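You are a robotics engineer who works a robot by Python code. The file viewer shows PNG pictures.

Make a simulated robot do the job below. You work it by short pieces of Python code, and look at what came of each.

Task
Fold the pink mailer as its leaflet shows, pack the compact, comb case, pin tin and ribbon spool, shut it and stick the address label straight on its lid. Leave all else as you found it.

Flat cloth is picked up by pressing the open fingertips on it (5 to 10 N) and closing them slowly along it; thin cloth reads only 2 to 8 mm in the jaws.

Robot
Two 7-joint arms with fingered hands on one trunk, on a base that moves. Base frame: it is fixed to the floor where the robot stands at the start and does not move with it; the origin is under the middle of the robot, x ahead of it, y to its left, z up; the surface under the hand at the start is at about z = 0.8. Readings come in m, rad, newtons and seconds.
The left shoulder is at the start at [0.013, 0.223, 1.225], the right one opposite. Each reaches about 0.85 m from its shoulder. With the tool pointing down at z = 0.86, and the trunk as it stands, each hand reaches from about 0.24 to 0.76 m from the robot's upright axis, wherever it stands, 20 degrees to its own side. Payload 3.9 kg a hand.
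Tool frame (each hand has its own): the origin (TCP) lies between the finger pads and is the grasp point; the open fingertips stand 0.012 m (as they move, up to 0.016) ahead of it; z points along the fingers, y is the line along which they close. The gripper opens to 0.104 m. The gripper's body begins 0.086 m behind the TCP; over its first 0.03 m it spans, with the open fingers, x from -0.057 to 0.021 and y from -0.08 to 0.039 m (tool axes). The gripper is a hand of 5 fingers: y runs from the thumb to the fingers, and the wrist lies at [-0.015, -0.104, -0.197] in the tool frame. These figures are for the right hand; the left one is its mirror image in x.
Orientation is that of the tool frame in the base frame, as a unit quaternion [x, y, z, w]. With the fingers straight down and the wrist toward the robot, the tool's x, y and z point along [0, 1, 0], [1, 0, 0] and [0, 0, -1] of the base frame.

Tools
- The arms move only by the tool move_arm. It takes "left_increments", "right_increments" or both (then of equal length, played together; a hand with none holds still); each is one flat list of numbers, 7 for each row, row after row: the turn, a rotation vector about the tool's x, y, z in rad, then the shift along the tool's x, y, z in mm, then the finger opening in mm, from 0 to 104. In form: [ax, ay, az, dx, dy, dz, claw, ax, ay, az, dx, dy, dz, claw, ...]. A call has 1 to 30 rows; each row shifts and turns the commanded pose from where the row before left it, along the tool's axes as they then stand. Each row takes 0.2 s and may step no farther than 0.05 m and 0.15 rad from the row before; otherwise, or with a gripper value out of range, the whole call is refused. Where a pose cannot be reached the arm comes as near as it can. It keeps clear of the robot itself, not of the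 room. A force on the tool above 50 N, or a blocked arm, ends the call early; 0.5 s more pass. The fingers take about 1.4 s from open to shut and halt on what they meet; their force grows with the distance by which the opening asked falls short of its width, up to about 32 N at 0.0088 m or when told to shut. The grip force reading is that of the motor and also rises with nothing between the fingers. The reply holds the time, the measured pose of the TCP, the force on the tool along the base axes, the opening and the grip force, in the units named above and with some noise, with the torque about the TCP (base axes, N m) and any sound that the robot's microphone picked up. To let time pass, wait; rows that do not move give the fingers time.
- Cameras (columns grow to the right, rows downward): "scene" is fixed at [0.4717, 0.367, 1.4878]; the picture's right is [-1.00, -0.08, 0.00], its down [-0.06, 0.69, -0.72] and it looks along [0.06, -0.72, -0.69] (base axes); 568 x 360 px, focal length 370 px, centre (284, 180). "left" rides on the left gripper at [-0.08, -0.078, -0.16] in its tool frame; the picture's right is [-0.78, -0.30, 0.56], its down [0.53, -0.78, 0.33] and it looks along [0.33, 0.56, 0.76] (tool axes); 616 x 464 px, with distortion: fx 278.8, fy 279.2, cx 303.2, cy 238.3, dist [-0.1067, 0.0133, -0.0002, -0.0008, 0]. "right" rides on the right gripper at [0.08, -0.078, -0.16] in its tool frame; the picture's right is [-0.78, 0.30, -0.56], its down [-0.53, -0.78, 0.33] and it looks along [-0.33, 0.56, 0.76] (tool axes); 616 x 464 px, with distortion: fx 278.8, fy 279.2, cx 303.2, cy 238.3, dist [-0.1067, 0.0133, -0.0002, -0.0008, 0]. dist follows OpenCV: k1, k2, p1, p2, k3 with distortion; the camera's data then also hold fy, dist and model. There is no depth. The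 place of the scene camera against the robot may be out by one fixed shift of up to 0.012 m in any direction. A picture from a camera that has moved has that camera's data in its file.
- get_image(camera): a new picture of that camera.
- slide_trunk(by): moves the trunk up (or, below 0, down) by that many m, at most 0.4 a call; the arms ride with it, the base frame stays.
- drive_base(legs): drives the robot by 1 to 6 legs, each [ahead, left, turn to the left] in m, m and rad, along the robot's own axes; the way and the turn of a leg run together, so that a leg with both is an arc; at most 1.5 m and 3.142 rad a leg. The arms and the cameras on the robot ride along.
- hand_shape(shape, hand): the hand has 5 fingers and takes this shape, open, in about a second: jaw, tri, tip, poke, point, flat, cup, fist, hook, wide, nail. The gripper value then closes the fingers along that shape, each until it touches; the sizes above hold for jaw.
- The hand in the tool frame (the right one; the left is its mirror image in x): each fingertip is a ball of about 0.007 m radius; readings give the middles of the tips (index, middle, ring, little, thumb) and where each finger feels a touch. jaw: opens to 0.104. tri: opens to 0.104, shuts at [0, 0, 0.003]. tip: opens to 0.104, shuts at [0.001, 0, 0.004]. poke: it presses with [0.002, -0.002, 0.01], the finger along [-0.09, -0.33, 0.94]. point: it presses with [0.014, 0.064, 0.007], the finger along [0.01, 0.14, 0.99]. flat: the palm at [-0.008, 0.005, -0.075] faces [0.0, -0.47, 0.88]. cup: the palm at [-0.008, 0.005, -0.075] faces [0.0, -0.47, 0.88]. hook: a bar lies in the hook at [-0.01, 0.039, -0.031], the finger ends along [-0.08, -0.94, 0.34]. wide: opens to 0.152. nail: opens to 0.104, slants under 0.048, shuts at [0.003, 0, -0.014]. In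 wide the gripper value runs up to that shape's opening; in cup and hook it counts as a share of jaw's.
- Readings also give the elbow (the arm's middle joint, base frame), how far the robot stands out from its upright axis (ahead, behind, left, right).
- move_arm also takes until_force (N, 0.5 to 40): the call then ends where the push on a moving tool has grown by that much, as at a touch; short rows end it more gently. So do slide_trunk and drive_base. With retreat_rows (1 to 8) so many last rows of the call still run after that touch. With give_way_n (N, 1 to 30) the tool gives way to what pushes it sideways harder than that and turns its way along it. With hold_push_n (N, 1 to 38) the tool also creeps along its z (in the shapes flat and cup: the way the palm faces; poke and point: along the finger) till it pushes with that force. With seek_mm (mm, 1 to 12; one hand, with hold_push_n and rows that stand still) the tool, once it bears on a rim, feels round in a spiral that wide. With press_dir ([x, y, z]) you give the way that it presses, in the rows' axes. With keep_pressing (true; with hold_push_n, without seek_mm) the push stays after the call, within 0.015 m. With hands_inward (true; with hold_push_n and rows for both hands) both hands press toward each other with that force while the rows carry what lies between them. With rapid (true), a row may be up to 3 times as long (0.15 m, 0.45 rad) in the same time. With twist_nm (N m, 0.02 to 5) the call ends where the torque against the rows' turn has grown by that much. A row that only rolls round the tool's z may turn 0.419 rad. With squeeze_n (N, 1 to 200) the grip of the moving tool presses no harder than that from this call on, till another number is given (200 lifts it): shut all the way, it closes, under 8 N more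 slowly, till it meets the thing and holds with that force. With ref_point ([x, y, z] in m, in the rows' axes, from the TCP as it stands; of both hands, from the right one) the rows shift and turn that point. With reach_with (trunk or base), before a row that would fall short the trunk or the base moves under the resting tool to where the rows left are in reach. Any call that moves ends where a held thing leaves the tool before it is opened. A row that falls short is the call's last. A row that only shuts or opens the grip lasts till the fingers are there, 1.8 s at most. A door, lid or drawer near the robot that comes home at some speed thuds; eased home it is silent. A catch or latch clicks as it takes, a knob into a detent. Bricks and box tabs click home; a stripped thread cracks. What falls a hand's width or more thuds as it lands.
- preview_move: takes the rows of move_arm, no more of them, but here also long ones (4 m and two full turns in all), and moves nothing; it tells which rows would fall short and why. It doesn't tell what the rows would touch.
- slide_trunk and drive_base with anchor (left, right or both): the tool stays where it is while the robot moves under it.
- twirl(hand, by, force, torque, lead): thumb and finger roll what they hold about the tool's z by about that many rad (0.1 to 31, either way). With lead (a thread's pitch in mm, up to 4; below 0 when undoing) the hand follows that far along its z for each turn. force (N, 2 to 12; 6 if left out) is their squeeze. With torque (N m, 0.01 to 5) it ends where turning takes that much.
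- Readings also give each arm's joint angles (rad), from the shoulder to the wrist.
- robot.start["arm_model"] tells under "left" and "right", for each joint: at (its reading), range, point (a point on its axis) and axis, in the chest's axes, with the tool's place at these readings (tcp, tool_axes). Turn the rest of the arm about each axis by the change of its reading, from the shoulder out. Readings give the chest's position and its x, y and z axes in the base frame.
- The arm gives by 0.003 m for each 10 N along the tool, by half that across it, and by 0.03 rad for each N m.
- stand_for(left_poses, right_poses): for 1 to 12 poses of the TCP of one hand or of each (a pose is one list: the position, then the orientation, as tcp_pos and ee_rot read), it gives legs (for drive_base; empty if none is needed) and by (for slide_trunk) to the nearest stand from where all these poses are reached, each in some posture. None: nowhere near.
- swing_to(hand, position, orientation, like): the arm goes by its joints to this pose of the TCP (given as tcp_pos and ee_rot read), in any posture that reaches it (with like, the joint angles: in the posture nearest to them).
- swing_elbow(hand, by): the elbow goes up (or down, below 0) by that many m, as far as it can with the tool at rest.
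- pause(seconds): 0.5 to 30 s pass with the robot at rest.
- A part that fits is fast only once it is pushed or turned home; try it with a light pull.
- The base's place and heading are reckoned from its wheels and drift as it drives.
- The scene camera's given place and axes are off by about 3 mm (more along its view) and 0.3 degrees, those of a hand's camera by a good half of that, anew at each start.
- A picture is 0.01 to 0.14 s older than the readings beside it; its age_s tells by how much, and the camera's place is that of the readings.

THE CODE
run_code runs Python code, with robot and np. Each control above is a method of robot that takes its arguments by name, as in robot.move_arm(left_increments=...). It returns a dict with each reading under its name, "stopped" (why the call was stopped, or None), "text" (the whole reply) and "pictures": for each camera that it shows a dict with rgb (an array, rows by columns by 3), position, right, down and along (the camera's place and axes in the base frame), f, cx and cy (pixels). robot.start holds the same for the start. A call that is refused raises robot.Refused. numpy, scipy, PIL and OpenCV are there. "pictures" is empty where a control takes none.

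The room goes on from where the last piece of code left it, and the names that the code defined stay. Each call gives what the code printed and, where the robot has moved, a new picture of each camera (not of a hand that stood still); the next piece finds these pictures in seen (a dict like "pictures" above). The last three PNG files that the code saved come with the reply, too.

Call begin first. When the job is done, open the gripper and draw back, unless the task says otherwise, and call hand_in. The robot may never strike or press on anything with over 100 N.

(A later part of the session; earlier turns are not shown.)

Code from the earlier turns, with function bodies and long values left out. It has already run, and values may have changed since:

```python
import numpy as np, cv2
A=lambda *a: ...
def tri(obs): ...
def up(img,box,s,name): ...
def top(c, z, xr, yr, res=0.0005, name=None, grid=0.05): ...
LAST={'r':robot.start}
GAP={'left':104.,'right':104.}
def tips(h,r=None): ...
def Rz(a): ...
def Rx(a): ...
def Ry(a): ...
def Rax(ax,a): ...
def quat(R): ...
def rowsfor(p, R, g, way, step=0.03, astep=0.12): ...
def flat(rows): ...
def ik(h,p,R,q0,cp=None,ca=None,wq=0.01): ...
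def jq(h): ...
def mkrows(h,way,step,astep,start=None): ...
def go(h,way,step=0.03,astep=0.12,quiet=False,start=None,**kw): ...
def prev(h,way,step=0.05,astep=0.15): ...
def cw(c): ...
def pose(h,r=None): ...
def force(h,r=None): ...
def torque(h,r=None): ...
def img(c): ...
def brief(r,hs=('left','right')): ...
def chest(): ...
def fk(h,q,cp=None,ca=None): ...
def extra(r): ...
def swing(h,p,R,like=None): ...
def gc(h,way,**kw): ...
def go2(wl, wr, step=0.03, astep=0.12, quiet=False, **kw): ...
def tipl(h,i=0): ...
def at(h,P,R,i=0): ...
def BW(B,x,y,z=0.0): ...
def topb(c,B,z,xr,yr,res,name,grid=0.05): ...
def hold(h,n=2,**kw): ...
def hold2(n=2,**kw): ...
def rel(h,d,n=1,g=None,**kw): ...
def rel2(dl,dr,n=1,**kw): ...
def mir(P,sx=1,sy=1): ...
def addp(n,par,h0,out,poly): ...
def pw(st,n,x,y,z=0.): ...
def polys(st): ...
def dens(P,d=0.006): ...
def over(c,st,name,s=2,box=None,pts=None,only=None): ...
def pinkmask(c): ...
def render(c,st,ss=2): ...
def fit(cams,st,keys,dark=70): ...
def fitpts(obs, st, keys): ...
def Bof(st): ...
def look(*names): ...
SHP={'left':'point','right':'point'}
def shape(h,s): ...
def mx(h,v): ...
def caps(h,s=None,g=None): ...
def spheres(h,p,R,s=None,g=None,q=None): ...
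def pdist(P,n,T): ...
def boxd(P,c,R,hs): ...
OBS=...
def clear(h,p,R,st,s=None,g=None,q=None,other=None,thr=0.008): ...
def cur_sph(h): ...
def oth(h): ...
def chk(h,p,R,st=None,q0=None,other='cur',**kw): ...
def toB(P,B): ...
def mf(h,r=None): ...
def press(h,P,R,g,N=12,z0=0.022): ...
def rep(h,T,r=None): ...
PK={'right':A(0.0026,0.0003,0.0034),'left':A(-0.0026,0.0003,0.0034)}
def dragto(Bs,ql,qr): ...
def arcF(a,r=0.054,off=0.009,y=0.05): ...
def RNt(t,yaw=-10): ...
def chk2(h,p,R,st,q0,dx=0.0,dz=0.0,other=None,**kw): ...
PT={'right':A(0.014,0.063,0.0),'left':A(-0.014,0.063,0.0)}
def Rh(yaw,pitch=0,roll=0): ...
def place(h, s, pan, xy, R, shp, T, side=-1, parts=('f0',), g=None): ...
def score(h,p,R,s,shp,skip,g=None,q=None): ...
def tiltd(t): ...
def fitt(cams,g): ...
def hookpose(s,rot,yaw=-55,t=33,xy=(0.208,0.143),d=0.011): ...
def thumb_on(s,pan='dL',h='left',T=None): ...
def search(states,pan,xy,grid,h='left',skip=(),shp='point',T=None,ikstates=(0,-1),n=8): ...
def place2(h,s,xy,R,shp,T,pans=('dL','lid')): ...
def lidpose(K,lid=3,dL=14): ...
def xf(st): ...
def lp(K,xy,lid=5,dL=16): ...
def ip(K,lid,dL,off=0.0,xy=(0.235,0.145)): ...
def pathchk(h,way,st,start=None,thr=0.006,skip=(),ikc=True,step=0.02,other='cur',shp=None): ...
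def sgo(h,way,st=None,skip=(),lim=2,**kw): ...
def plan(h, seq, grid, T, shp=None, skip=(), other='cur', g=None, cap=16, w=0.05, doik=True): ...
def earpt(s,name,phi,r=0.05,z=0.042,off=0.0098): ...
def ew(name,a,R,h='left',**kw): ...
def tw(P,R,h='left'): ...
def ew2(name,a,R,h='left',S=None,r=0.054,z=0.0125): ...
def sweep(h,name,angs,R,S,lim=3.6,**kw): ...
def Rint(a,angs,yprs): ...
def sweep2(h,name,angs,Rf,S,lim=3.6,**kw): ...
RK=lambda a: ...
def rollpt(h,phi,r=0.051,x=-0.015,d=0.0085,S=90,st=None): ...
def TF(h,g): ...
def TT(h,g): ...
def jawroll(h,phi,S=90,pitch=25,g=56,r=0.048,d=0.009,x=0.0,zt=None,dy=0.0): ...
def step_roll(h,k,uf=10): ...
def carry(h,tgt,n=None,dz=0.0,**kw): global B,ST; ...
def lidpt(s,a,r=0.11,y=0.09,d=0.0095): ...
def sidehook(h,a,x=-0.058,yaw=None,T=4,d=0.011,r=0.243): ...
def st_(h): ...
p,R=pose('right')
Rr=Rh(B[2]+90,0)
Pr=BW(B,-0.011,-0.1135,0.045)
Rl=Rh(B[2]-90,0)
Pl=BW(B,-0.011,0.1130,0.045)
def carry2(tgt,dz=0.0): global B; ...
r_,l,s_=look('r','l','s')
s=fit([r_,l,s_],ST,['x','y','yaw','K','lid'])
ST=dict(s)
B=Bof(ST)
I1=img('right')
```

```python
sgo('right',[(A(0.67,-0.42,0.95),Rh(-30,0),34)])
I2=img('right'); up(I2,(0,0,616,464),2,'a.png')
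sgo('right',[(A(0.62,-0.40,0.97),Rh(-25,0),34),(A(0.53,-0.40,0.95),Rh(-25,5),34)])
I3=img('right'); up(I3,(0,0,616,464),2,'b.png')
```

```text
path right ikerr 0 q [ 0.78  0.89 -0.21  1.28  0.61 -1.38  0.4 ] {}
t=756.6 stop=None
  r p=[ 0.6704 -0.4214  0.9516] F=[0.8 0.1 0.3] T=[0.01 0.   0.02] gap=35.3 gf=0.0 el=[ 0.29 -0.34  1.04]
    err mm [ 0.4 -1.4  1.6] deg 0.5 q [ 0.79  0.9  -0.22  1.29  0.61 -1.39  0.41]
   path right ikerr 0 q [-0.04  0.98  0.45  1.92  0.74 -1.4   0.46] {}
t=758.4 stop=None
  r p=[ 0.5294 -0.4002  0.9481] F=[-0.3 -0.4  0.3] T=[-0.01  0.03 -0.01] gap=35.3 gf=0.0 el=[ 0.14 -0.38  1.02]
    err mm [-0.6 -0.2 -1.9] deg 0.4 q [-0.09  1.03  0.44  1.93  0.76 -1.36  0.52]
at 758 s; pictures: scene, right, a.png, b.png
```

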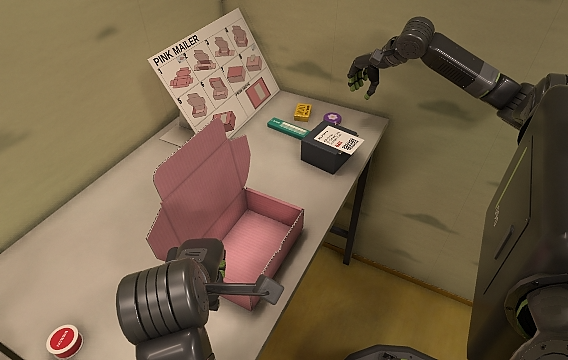

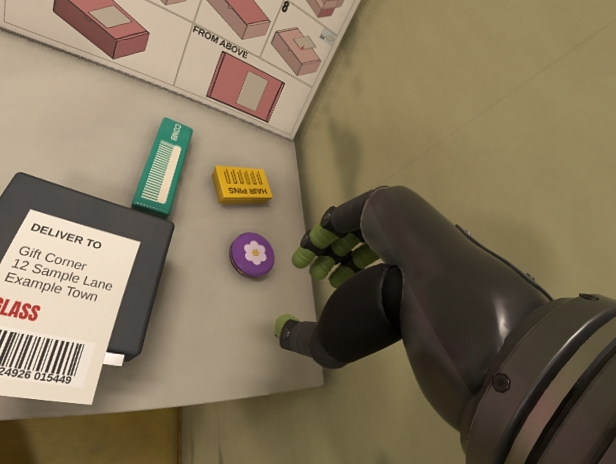

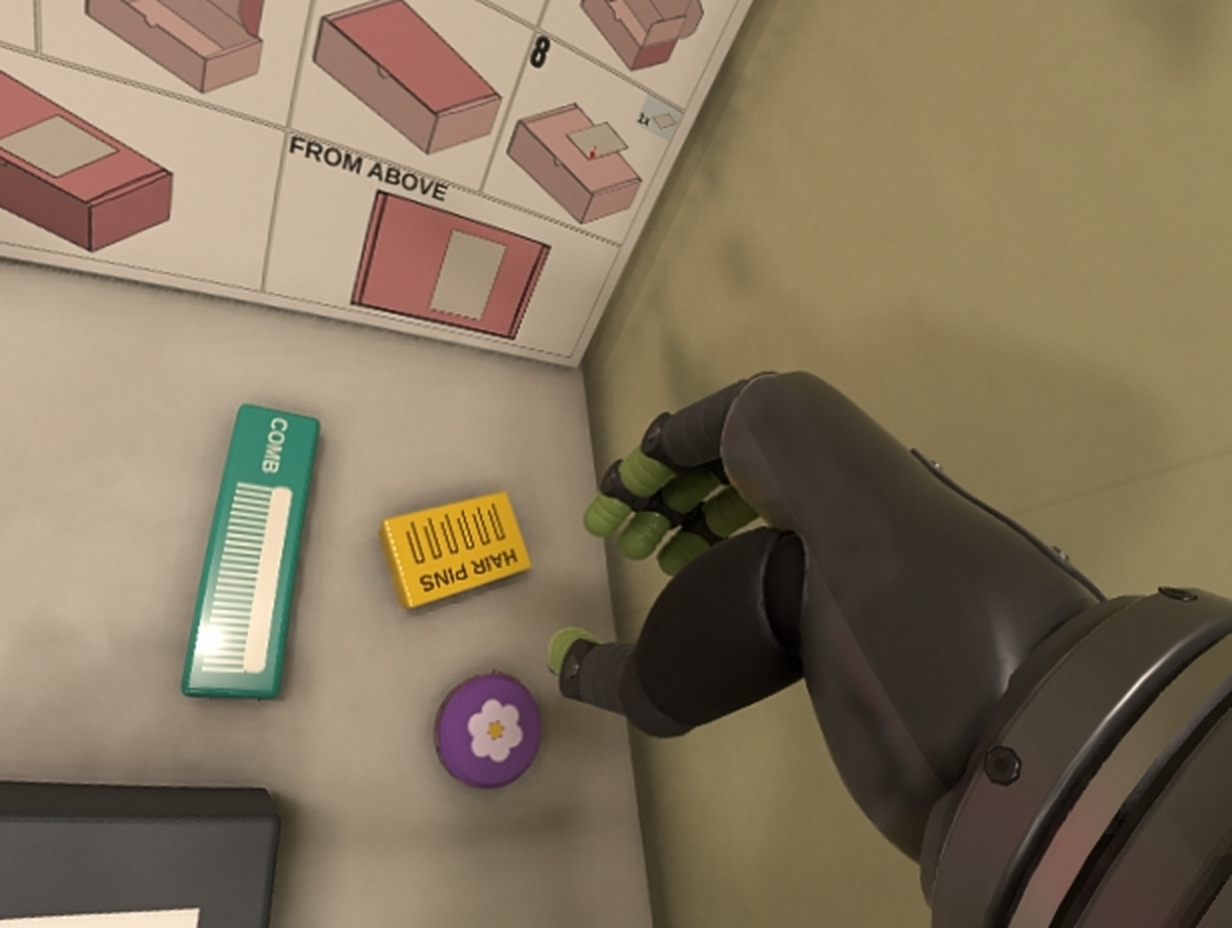

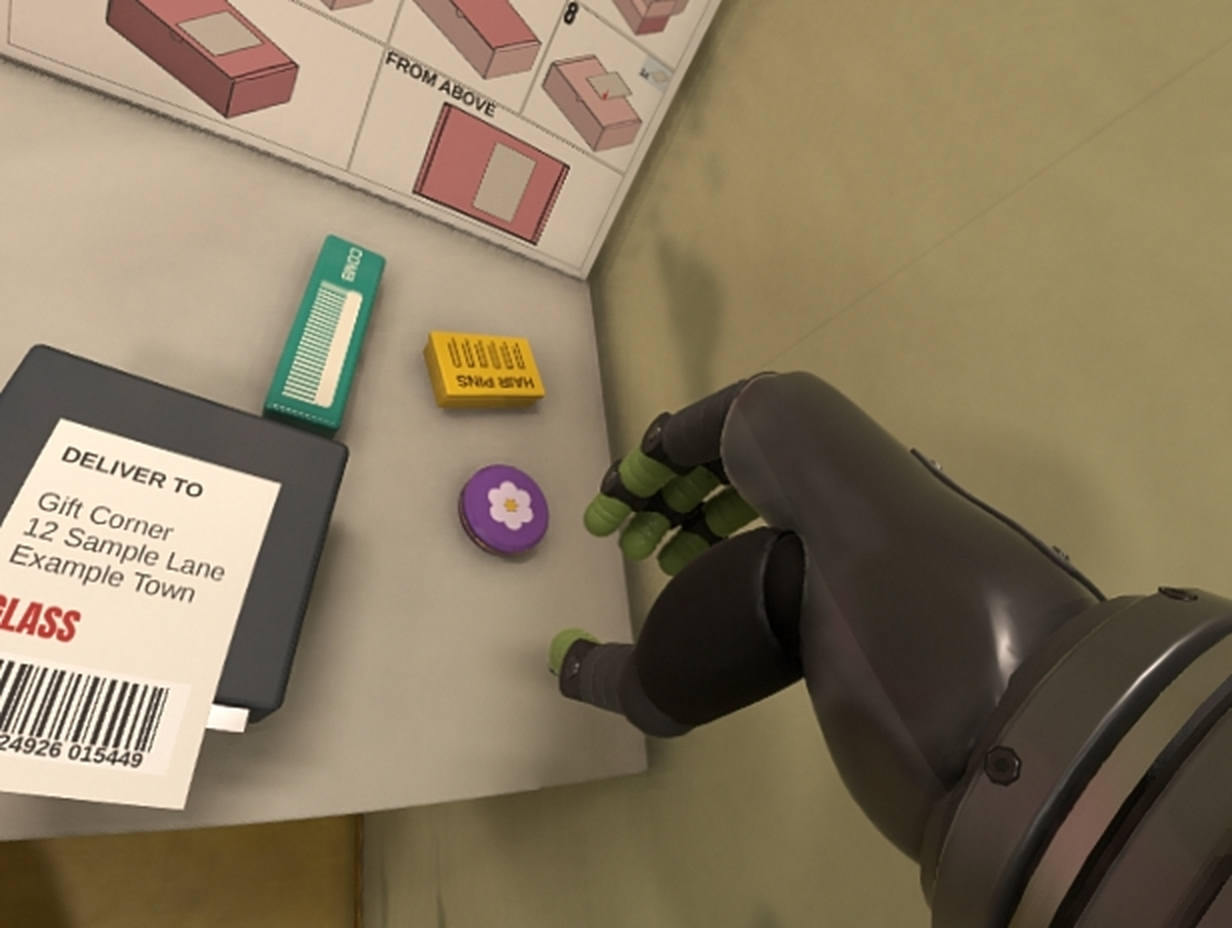

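```python
def t2(*obs): return tri([(c,(A(uv)+0.5)/2-0.5) for c,uv in obs])
pts={'comb1':[(I1,(442,338)),(I2,(238,404)),(I3,(328,234))],'comb2':[(I1,(493,364)),(I2,(320,419)),(I3,(386,256))],
'comb3':[(I1,(360,518)),(I2,(181,692)),(I3,(266,408))],'comb4':[(I1,(423,543)),(I2,(278,696)),(I3,(338,428))],
'tin1':[(I1,(525,448)),(I2,(386,519)),(I3,(430,332))],'tin2':[(I2,(506,491)),(I3,(528,337))],'tin3':[(I1,(531,518)),(I2,(410,607)),(I3,(446,398))],'tin4':[(I2,(531,567)),(I3,(545,397))],
'flower':[(I2,(495,730)),(I3,(511,505))],
'lab1':[(I1,(183,564)),(I3,(61,419))],'lab2':[(I1,(369,636)),(I2,(198,909)),(I3,(280,483))],
'disp1':[(I1,(168,483)),(I3,(35,343))],'disp2':[(I1,(434,598)),(I2,(280,816)),(I3,(349,446))],'disp3':[(I1,(343,857)),(I3,(282,707))]}
PTS={}
for k,o in pts.items():
    PTS[k],e=t2(*o); print(k,PTS[k],e)
top(I2,0.818,(0.56,0.82),(-0.52,-0.26),0.0003,'a.png',grid=0.02)
```

```text
comb1 [ 0.7831 -0.3108  0.8206] [0.0002, 0.0001, 0.0002]
comb2 [ 0.7794 -0.3488  0.8225] [0.0005, 0.001, 0.0007]
comb3 [ 0.6488 -0.2962  0.8179] [0.0006, 0.0003, 0.0003]
comb4 [ 0.6441 -0.3333  0.8202] [0.0011, 0.0013, 0.0003]
tin1 [ 0.7264 -0.3824  0.8227] [0.0006, 0.0012, 0.0014]
tin2 [ 0.7442 -0.4508  0.8291] [0.0, 0.0]
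tin3 [ 0.6806 -0.3952  0.8202] [0.0009, 0.0005, 0.0011]
tin4 [ 0.7003 -0.4656  0.8232] [0.0002, 0.0002]
flower [ 0.6147 -0.4369  0.8204] [0.0, 0.0]
lab1 [ 0.5907 -0.2306  0.881 ] [0.0005, 0.0005]
lab2 [ 0.5801 -0.3051  0.8801] [0.0003, 0.0004, 0.0007]
disp1 [ 0.6195 -0.2144  0.8798] [0.0006, 0.0006]
disp2 [ 0.6033 -0.33    0.8768] [0.0004, 0.0007, 0.0006]
disp3 [ 0.4973 -0.3144  0.879 ] [0.0006, 0.0006]
at 758 s; pictures: a.png
```

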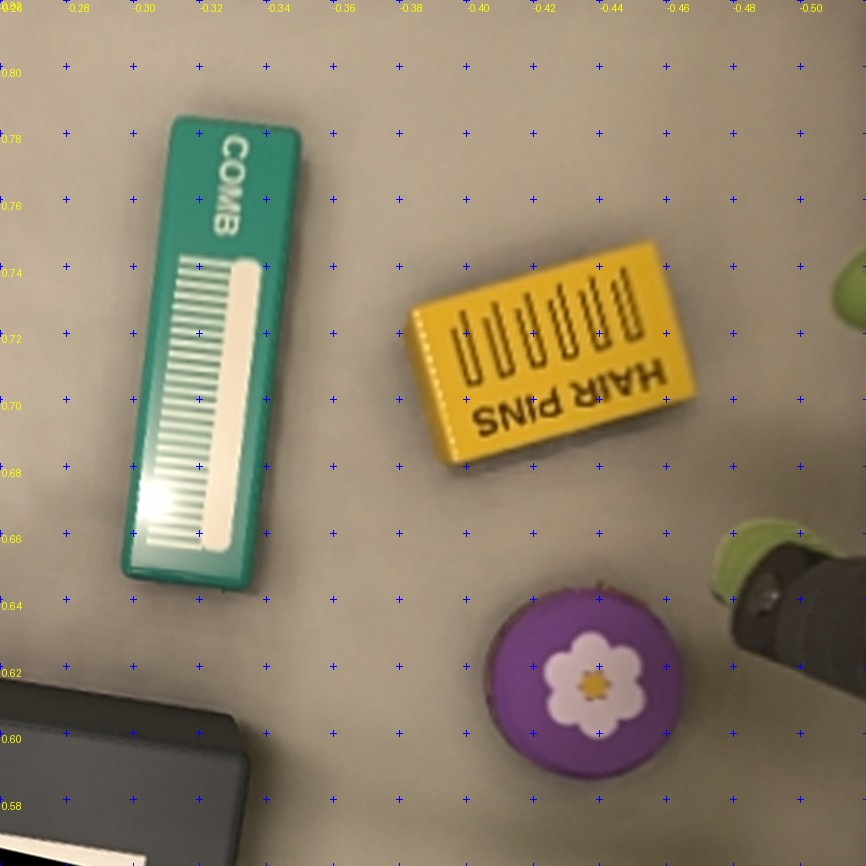

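```python
OBS['disp']=((0.559,-0.264,0.84),Rz(-8),(0.056,0.061,0.041)); OBS['label']=((0.505,-0.257,0.881),Rz(-8),(0.035,0.04,0.003))
OBS['comb']=((0.714,-0.3225,0.81),Rz(-6.3),(0.0685,0.019,0.009)); OBS['tin']=((0.713,-0.4235,0.812),Rz(15.6),(0.0235,0.037,0.011)); OBS['compact']=((0.615,-0.436,0.81),np.eye(3),(0.027,0.027,0.0095))
sgo('right',[(A(0.57,-0.28,0.98),Rh(10,0),34),(A(0.54,-0.05,0.97),Rh(55,0),34)],quiet=True)
shape('right','tip'); SHP['right']='tip'
Rr=Rh(B[2]+60,0); P=BW(B,-0.005,0.0,0.013)
sgo('right',[(BW(B,-0.02,-0.04,0.13),Rr,24),(BW(B,-0.008,-0.005,0.10),Rr,24),(P+A(0,0,0.022),Rr,24)],quiet=True)
press('right',P,Rr,24,30)
shape('left','poke'); SHP['left']='poke'; GAP['left']=104.
print(PK,PT)
def dustpt(h,th,beta,r=0.218,dd=0.046,off=0.009):
    sg=-1 if h=='right' else 1; n='dR' if h=='right' else 'dL'
    s=dict(ST); s[n]=th; s['K']=float(np.clip(90+beta*0.5,85.5,89)); s['lid']=beta+90-s['K']
    return s,pw(s,n,r,sg*(0.105+dd),-off)
DS=[(11,-9,0.024),(11,-9,0.009),(25,-4,0.009),(40,1,0.009),(55,3,0.009),(70,3,0.009),(85,1,0.009),(100,-2,0.009),(113,-5,0.009),(126,-8,0.009)]
seq=[dustpt('left',a,b,off=o_) for a,b,o_ in DS]
grid=[(y,p_,r_) for y in range(-110,-19,15) for p_ in range(10,71,15) for r_ in (-20,0,20)]
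Wl=plan('left',seq,grid,PK['left'],shp='poke',skip=('f0-dL',))
```

```text
path right ikerr 0 q [ 0.7   0.76 -0.4   2.04  1.25 -1.54 -0.16] {}
right tip tips [[0.0018, 0.0582, 0.0024], [-0.0086, -0.0036, -0.0446], [-0.0249, -0.0076, -0.0515], [-0.036, -0.008, -0.057], [0.0, -0.0588, 0.0018]]
   path right ikerr 0 q [ 0.73  0.36 -0.82  1.69  0.86 -1.26 -0.17] {}
t=771.3 stop=None
  r p=[0.5821 0.1243 0.8142] F=[-5.6 -7.8 29. ] T=[-0.6   0.44  0.02] gap=24.4 gf=0.1 el=[ 0.34 -0.18  0.94]
    [None, None, None, None, [0.0046, -0.0226, 0.011]]
left poke tips [[-0.0022, 0.0045, 0.0039], [0.0087, -0.0029, -0.0424], [0.0248, -0.0067, -0.0501], [0.0392, -0.0091, -0.0569], [-0.0106, 0.0, -0.0377]]
    > right_still pressing with: 30
    > right_touch: [[0.0024, 0.0213, 0.0121], -, -, -, [0.004, -0.0246, 0.013]]
{'right': array([0.0026, 0.0003, 0.0034]), 'left': array([-0.0026,  0.0003,  0.0034])} {'right': array([0.014, 0.063, 0.   ]), 'left': array([-0.014,  0.063,  0.   ])}
0 (-95, 40, -20) [0.696 0.282 0.944] [ 1.   0.3 -0.2  0.8  1.7 -1.6 -1.2] {}
1 (-95, 55, -20) [0.681 0.28  0.945] [ 0.9  0.3 -0.1  0.7  1.8 -1.6 -1.3] {'f0-dL': 1, 'thumb-dL': 11}
2 (-95, 70, -20) [0.66  0.278 0.946] [ 0.8  0.2  0.   0.6  2.  -1.7 -1.3] {'f0-dL': 1}
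3 (-95, 70, -20) [0.641 0.274 0.945] [ 0.7  0.2  0.   0.8  2.  -1.6 -1.3] {'f0-dL': 1}
4 (-95, 70, -20) [0.629 0.267 0.944] [ 0.7  0.2  0.   0.9  2.  -1.6 -1.2] {'f0-dL': 2}
5 (-95, 70, -20) [0.621 0.257 0.943] [ 0.6  0.2  0.   1.   2.  -1.6 -1.2] {'f0-dL': 2}
6 (-95, 70, -20) [0.619 0.246 0.945] [ 0.6  0.2  0.   1.   2.  -1.6 -1.2] {'f0-dL': 2}
7 (-95, 70, -20) [0.621 0.234 0.947] [ 0.6  0.2  0.   1.   2.  -1.5 -1.2] {'f0-dL': 2}
8 (-80, 70, -20) [0.627 0.224 0.949] [ 0.4  0.1  0.1  1.3  1.9 -1.3 -1.1] {'f0-dL': 2}
9 (-80, 70, -20) [0.636 0.214 0.951] [ 0.5  0.1  0.1  1.3  1.9 -1.3 -1.1] {'f0-dL': 2}
at 773 s; pictures: scene, right, left
```

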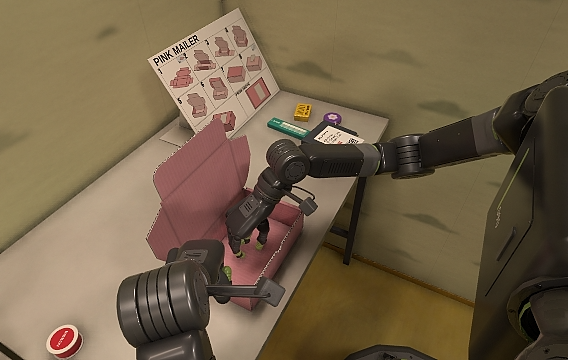

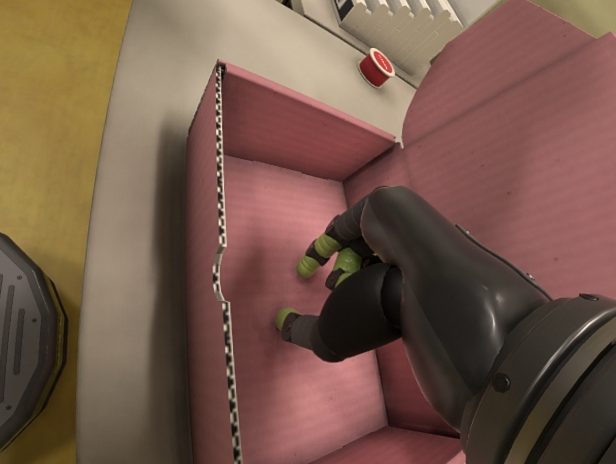

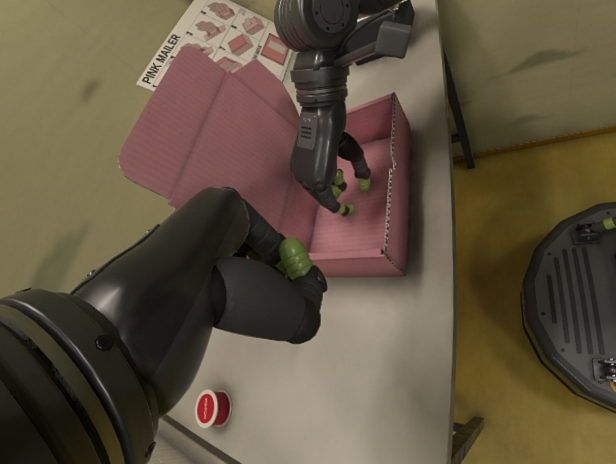

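```python
def relax(h,N=30):
    for i in range(3):
        hold(h,3,hold_push_n=N,keep_pressing=True); F=mf(h); print('  holder',F.round(1))
        if np.hypot(F[0],F[1])<2.5: break
        rel(h,A(F[0],F[1],0)*0.00025,2,hold_push_n=N,keep_pressing=True)
relax('right')
grid=[(y,p_,r_) for y in range(-90,-29,10) for p_ in range(20,56,10) for r_ in (-25,-10,5)]
Wl=plan('left',seq,grid,PK['left'],shp='poke',skip=('f0-dL',),cap=11,pref=(-75,35,-10))
```

```text
holder [-3.3 -4.2 30.3]
  holder [-3.9 -4.1 30.1]
  holder [-2.5 -2.9 29.7]
0 (-90, 50, -10) [0.696 0.282 0.944] [ 1.   0.3 -0.1  0.6  1.8 -1.6 -1.5] {}
1 (-90, 50, -10) [0.681 0.279 0.946] [ 0.9  0.3 -0.1  0.8  1.8 -1.6 -1.4] {'f0-dL': -1, 'thumb-dL': 11, 'curl-dL': 11}
2 (-80, 50, -10) [0.66  0.278 0.948] [ 0.7  0.3 -0.   1.2  1.7 -1.4 -1.2] {'f0-dL': 1, 'thumb-dL': 11}
3 (-80, 50, -10) [0.641 0.274 0.947] [ 0.6  0.3 -0.   1.3  1.7 -1.4 -1.1] {'f0-dL': 1}
4 (-80, 50, -10) [0.628 0.267 0.945] [ 0.5  0.3 -0.   1.4  1.7 -1.4 -1.1] {'f0-dL': 2}
5 (-80, 50, -10) [0.62  0.257 0.945] [ 0.5  0.3 -0.   1.4  1.7 -1.4 -1.1] {'f0-dL': 2}
6 (-80, 50, -10) [0.618 0.246 0.946] [ 0.5  0.3 -0.   1.4  1.7 -1.4 -1.1] {'f0-dL': 2}
7 (-80, 50, -10) [0.62  0.234 0.949] [ 0.5  0.3 -0.   1.5  1.7 -1.3 -1.1] {'f0-dL': 2}
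8 (-70, 50, -10) [0.626 0.224 0.951] [ 0.4  0.2 -0.   1.6  1.5 -1.2 -0.9] {'f0-dL': 2}
9 (-70, 50, -10) [0.635 0.214 0.952] [ 0.4  0.2 -0.   1.6  1.5 -1.2 -0.9] {'f0-dL': 2, 'curl-dL': 12}
at 778 s; pictures: scene
```

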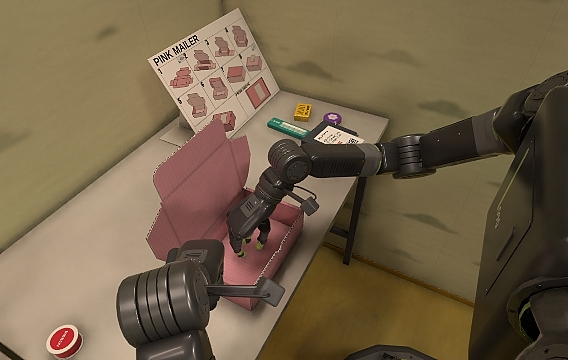

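```python
h='left'; T_=PK[h]
OR=[(-85,45,-10),(-85,45,-10),(-82,48,-10),(-80,50,-10),(-80,50,-10),(-80,50,-10),(-80,50,-10),(-78,50,-10),(-72,50,-10),(-70,50,-10)]
seq[0]=dustpt(h,11,-9,off=0.02)
Wl=[(P_-Rh(*o_)@T_,Rh(*o_),104) for (s_,P_),o_ in zip(seq,OR)]
sgo(h,[(A(0.58,0.335,0.96),Rh(-70,30,-10),104),(Wl[0][0]+A(0,0.045,0),Wl[0][1],104),Wl[0]])
r_=img('right'); over(r_,ST,'a.png',2)
for w in Wl[1:5]:
    go(h,[w],step=0.006,quiet=True); rep(h,T_)
r_,l,s_=look('r','l','s')
s=fit([r_,l,s_],seq[4][0],['lid','dL','K']); print(s)
over(r_,s,'b.png',2); over(l,s,'c.png',2)
```

```text
path left ikerr 0 q [ 0.88  0.35 -0.24  0.89  1.82 -1.46 -1.3 ] {}
t=781.3 stop=None
  l p=[0.696  0.2825 0.9392] F=[-0.7 -0.2  0.8] T=[ 0.06 -0.03  0.  ] gap=0.2 gf=0.0 el=[0.37 0.47 0.99]
    err mm [ 4.5  1.  -5.3] deg 0.4 q [ 0.89  0.36 -0.26  0.86  1.84 -1.46 -1.32]
    > right_still pressing with: 30
    > right_touch: [[0.0035, 0.0221, 0.012], -, -, -, [0.0036, -0.0235, 0.0116]]
[ 90.4 150.2 144.1] F [ 0.8  0.8 -0.8] [(0, [-0.0132, 0.0169, -0.0332])]
[ 72.3 152.1 143.4] F [ 0.4  0.8 -0.5] [(0, [-0.0084, 0.0072, -0.0141])]
[ 51.  146.7 144.8] F [ 1.2  0.7 -1.3] [(0, [-0.0078, -0.0031, 0.0046])]
[ 38.9 138.  142.6] F [ 2.5  3.  -1.3] [(0, [-0.0053, 0.0035, 0.0099])]
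{'x': 0.5861, 'y': 0.1249, 'yaw': -0.3106, 'F': 89, 'K': 87.0798, 'lid': 16.17, 'dL': 52.7243, 'eFL': 92, 'eKL': 92, 'eFR': 91, 'eKR': 91, 'SR': 90, 'TR': 90, 'IR': 90, 'SL': 90, 'TL': 90, 'IL': 90}
at 787 s; pictures: scene, left, a.png, b.png, c.png
```

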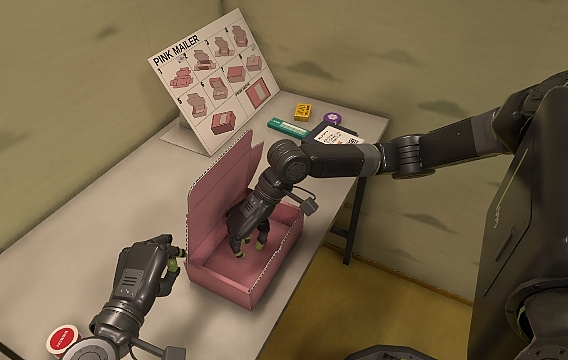

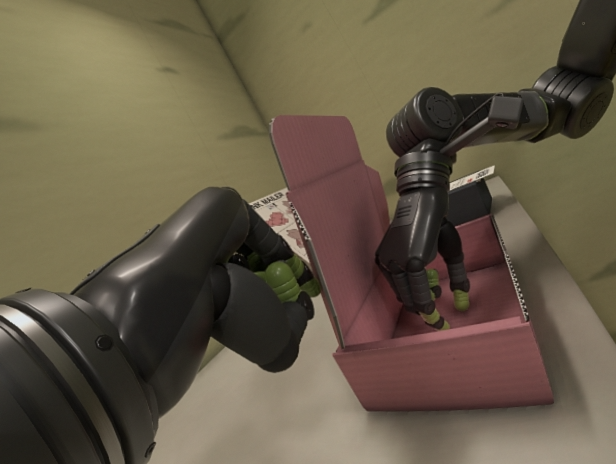

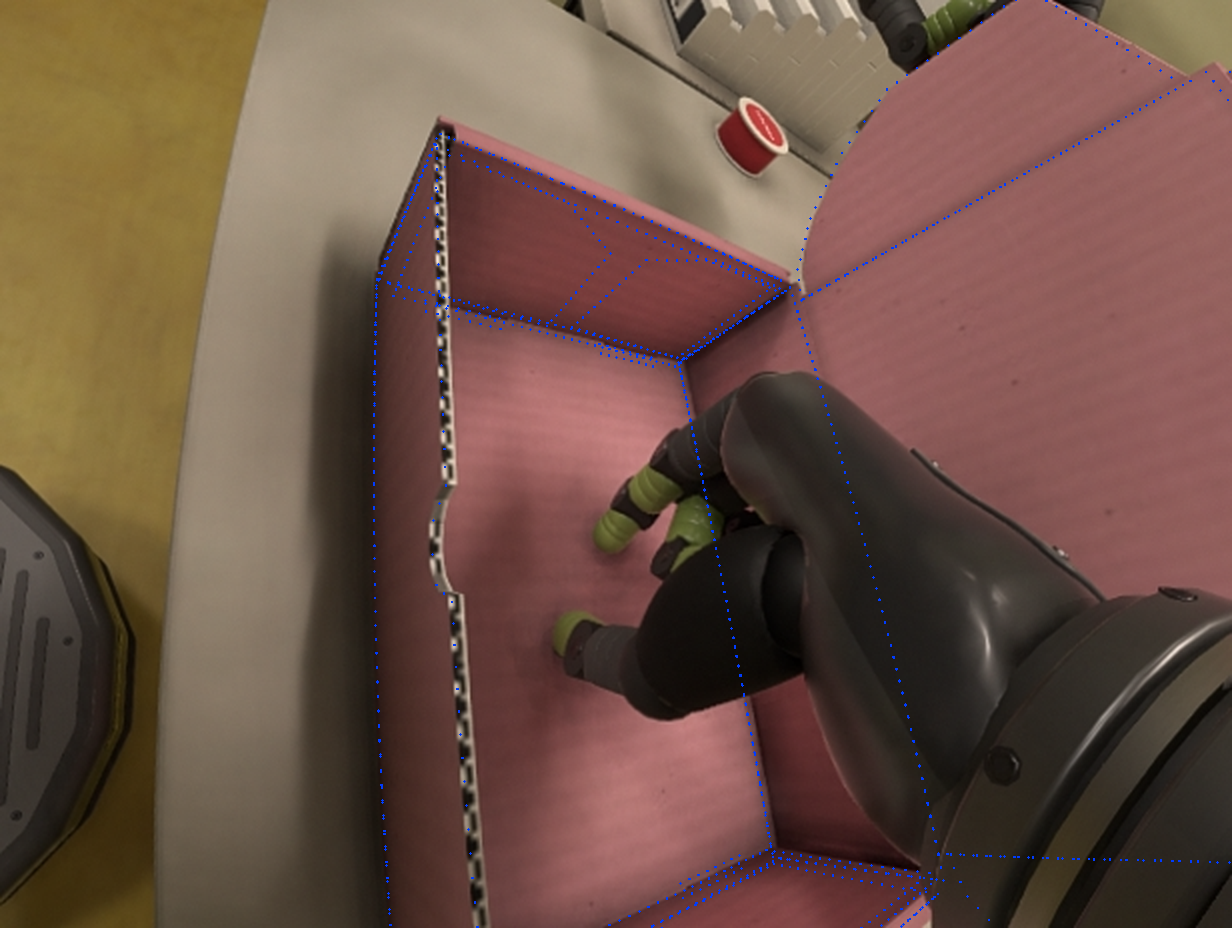

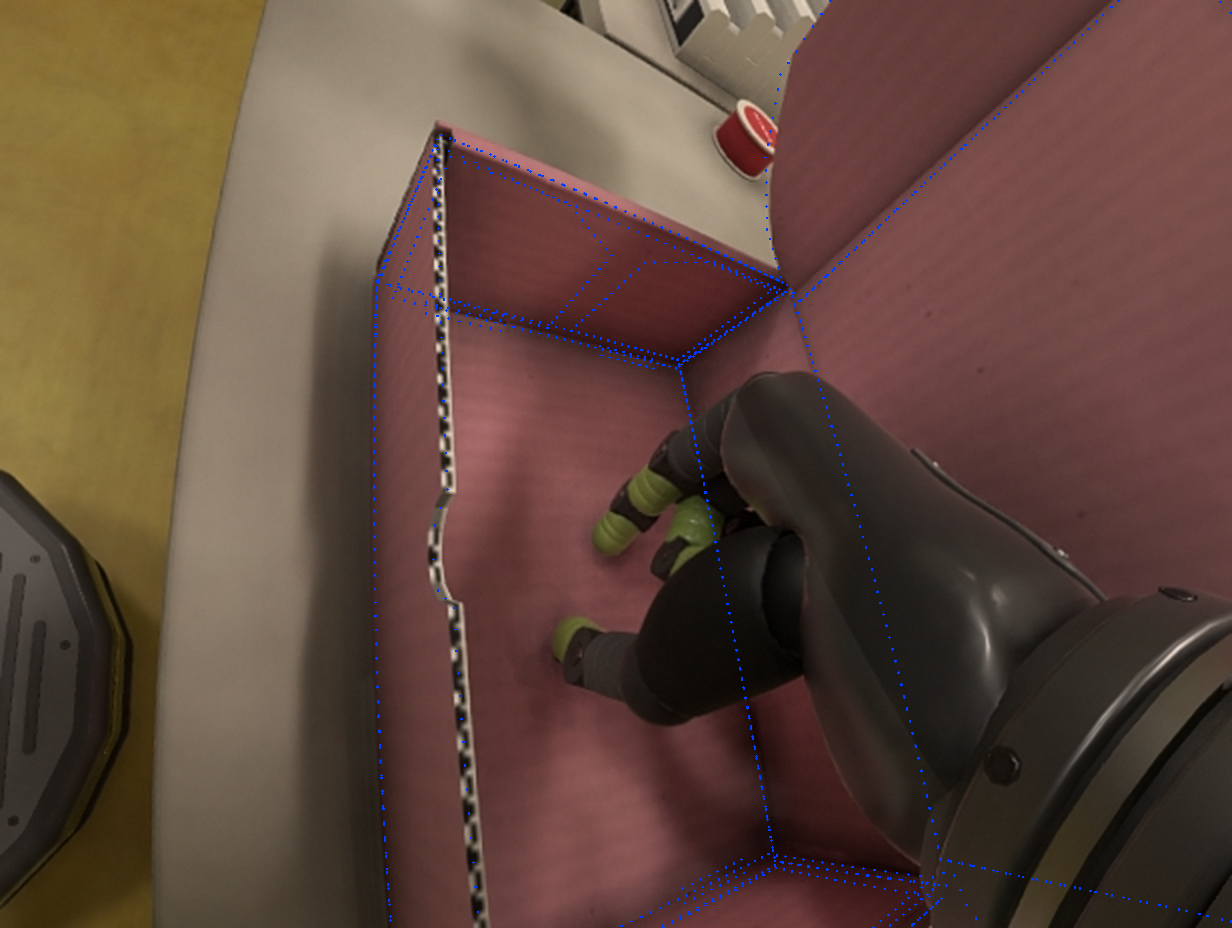

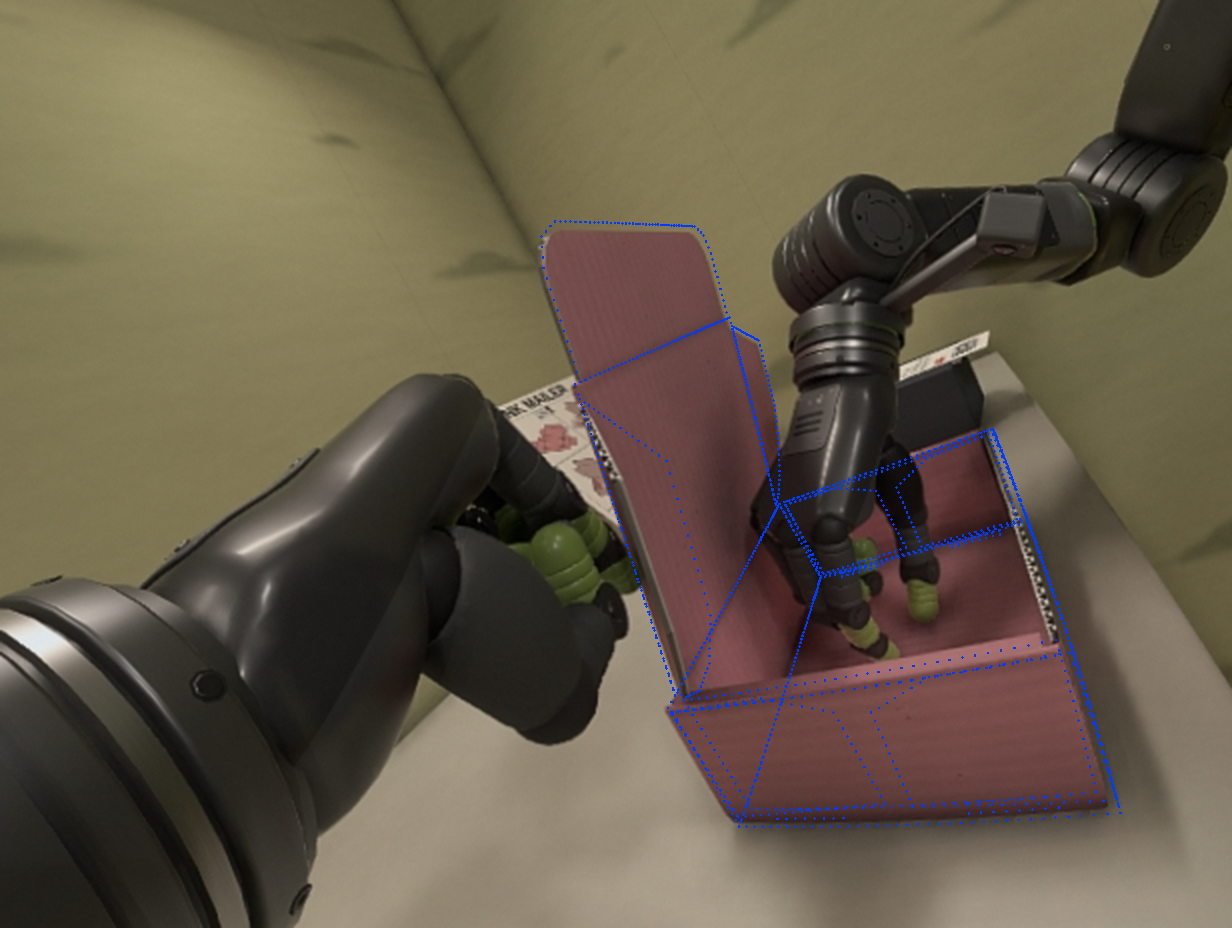

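```python
h2=lambda uv:(A(uv)+0.5)/2-0.5
s=fitpts([(l,h2((620,480)),'dL',(0.264,0.164)),(l,h2((729,321)),'lid',(0.29,-0.105)),(l,h2((580,385)),'lid',(0.29,0.105))],s,['lid','dL']); print(s['lid'],s['dL'])
Tx=xf(s); Rp,tp=Tx['dL']; print(Rp.T@(tips(h)[0]-tp), A(LAST['r']['left_fingertips'])[0])
over(r_,s,'b.png',2); over(l,s,'c.png',2); over(s_,s,'a.png',4,box=(130,100,330,330),only=('lid','dL','dR','tuck'))
```

```text
res px [-0.  -0.1  1.  -2.3 -1.2 -1. ]
16.7312 36.8954
[ 0.2247  0.1431 -0.0044] [-0.0017  0.0009  0.0031]
at 787 s; pictures: b.png, c.png, a.png
```

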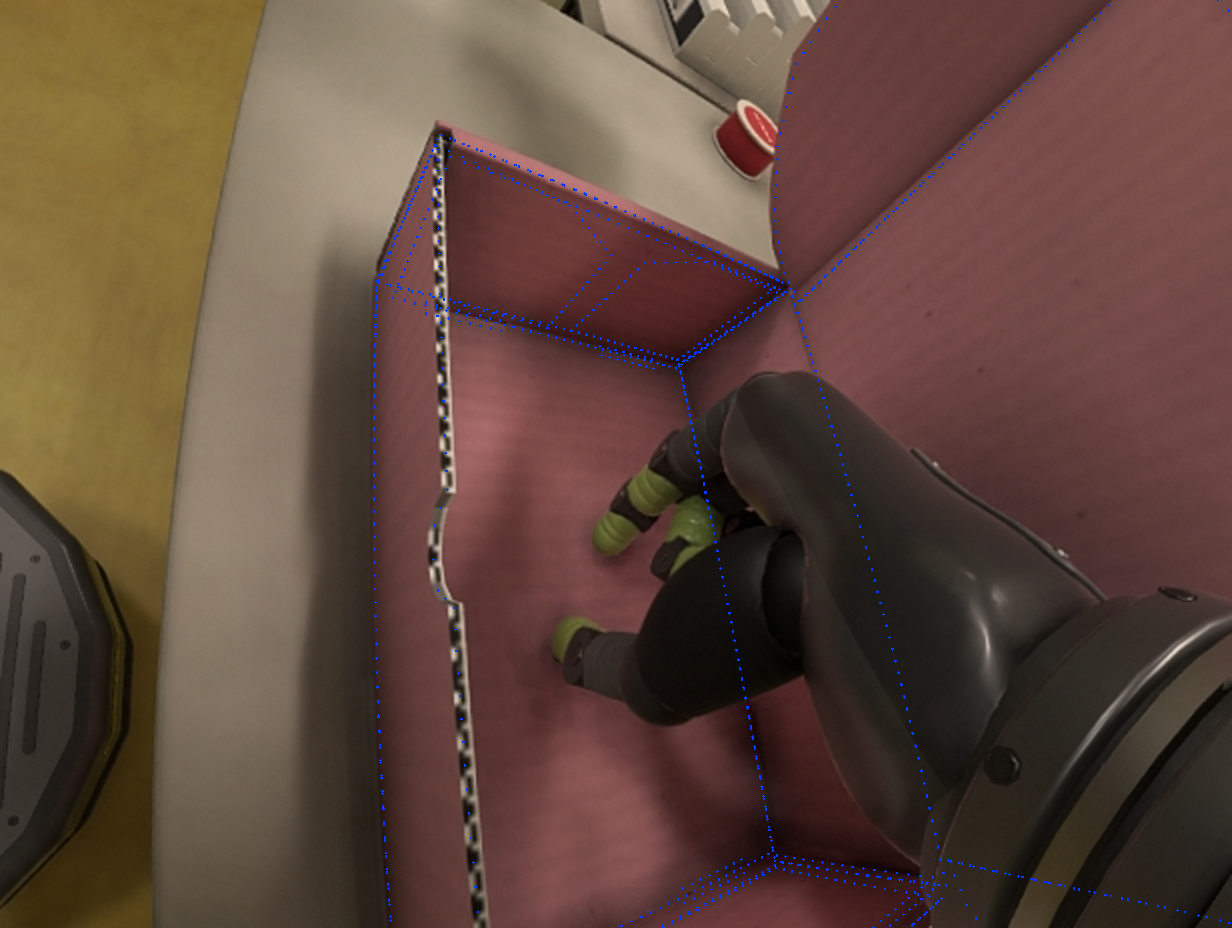

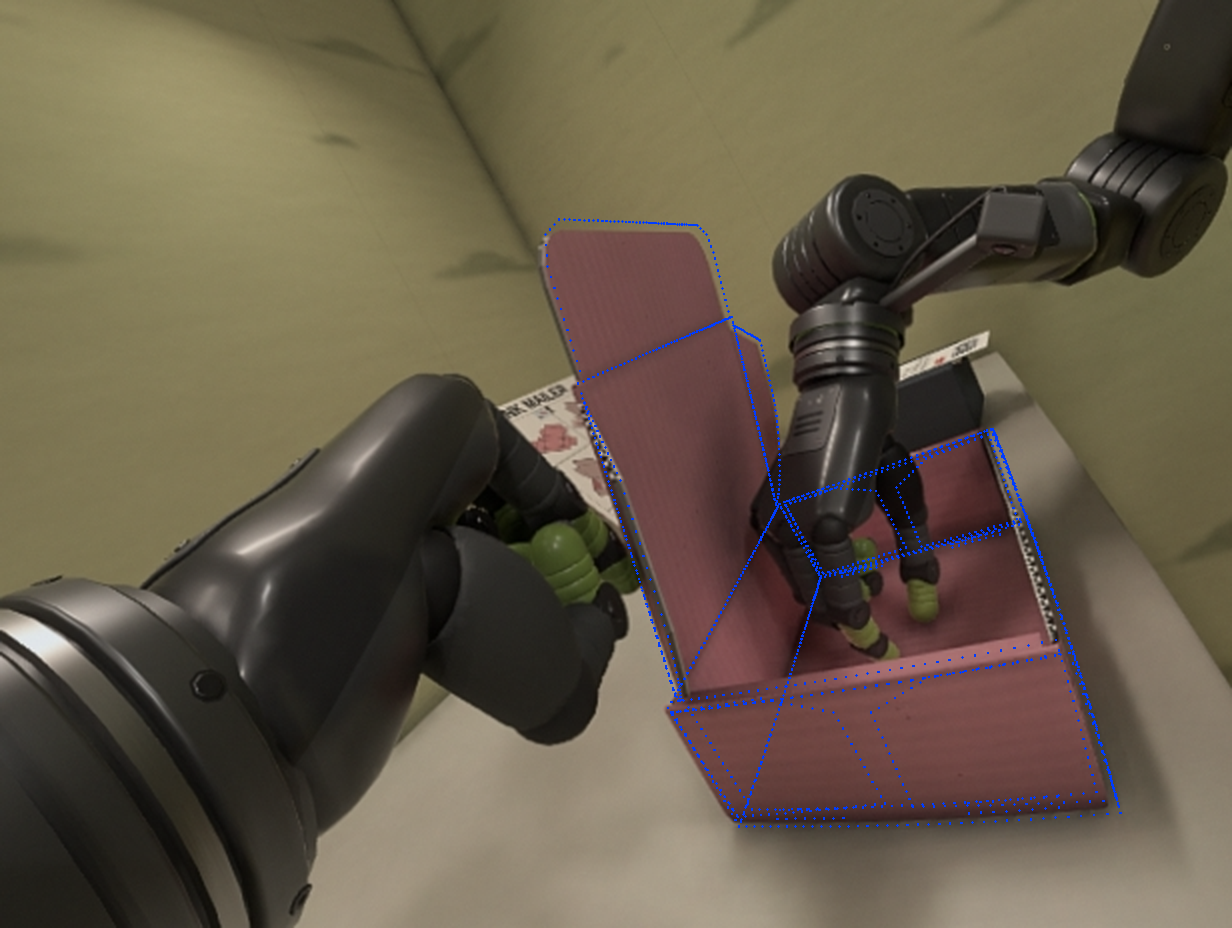

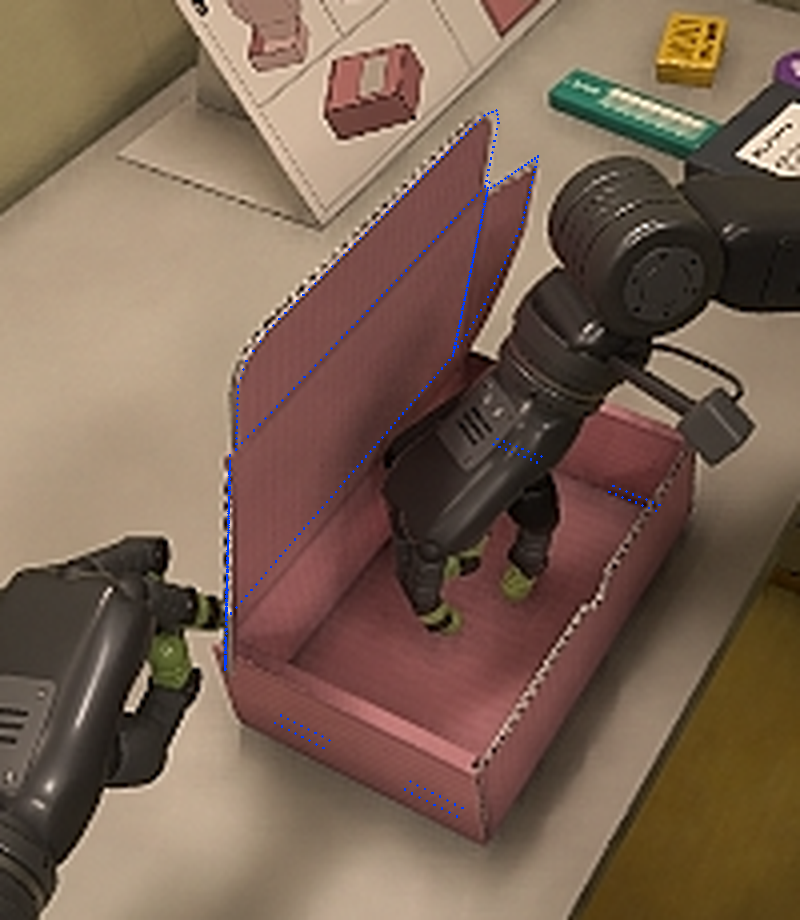

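```python
def dstep(h,th,beta,ori,dd=0.044,off=0.007,r=0.221):
    s,P=dustpt(h,th,beta,dd=dd,off=off,r=r); R=Rh(*ori)
    c={k:v for k,v in clear(h,P-R@PK[h],R,s,other=cur_sph(oth(h)),thr=0.006).items() if not k.startswith('f0-d')}
    go(h,[(P-R@PK[h],R,104)],step=0.005,quiet=True); hold(h,2); print(th,c,end=' '); rep(h,PK[h]); return s
for th,be in ((50,14),(63,13),(76,11),(90,7)):
    s=dstep(h,th,be,(-80,50,-10))
r_,l,s_=look('r','l','s')
over(r_,s,'b.png',2); over(l,s,'c.png',2); over(s_,s,'a.png',4,box=(130,100,330,330),only=('lid','dL','dR','tuck'))
```

```text
50 {} [ 29.6 138.5 136.8] F [3.4 1.8 1. ] [(0, [-0.0053, 0.0031, 0.0086])]
63 {} [ 24.2 133.4 135.3] F [4.1 4.9 0.3] [(0, [-0.0057, 0.0028, 0.0109])]
76 {} [ 19.  120.5 137.8] F [1.2 2.6 0.4] [(0, [-0.0048, 0.0036, 0.0112])]
90 {} [ 22.2 110.9 140.2] F [0.6 2.4 0.1] [(0, [-0.0048, 0.0033, 0.0105])]
at 794 s; pictures: scene, left, b.png, c.png, a.png
```

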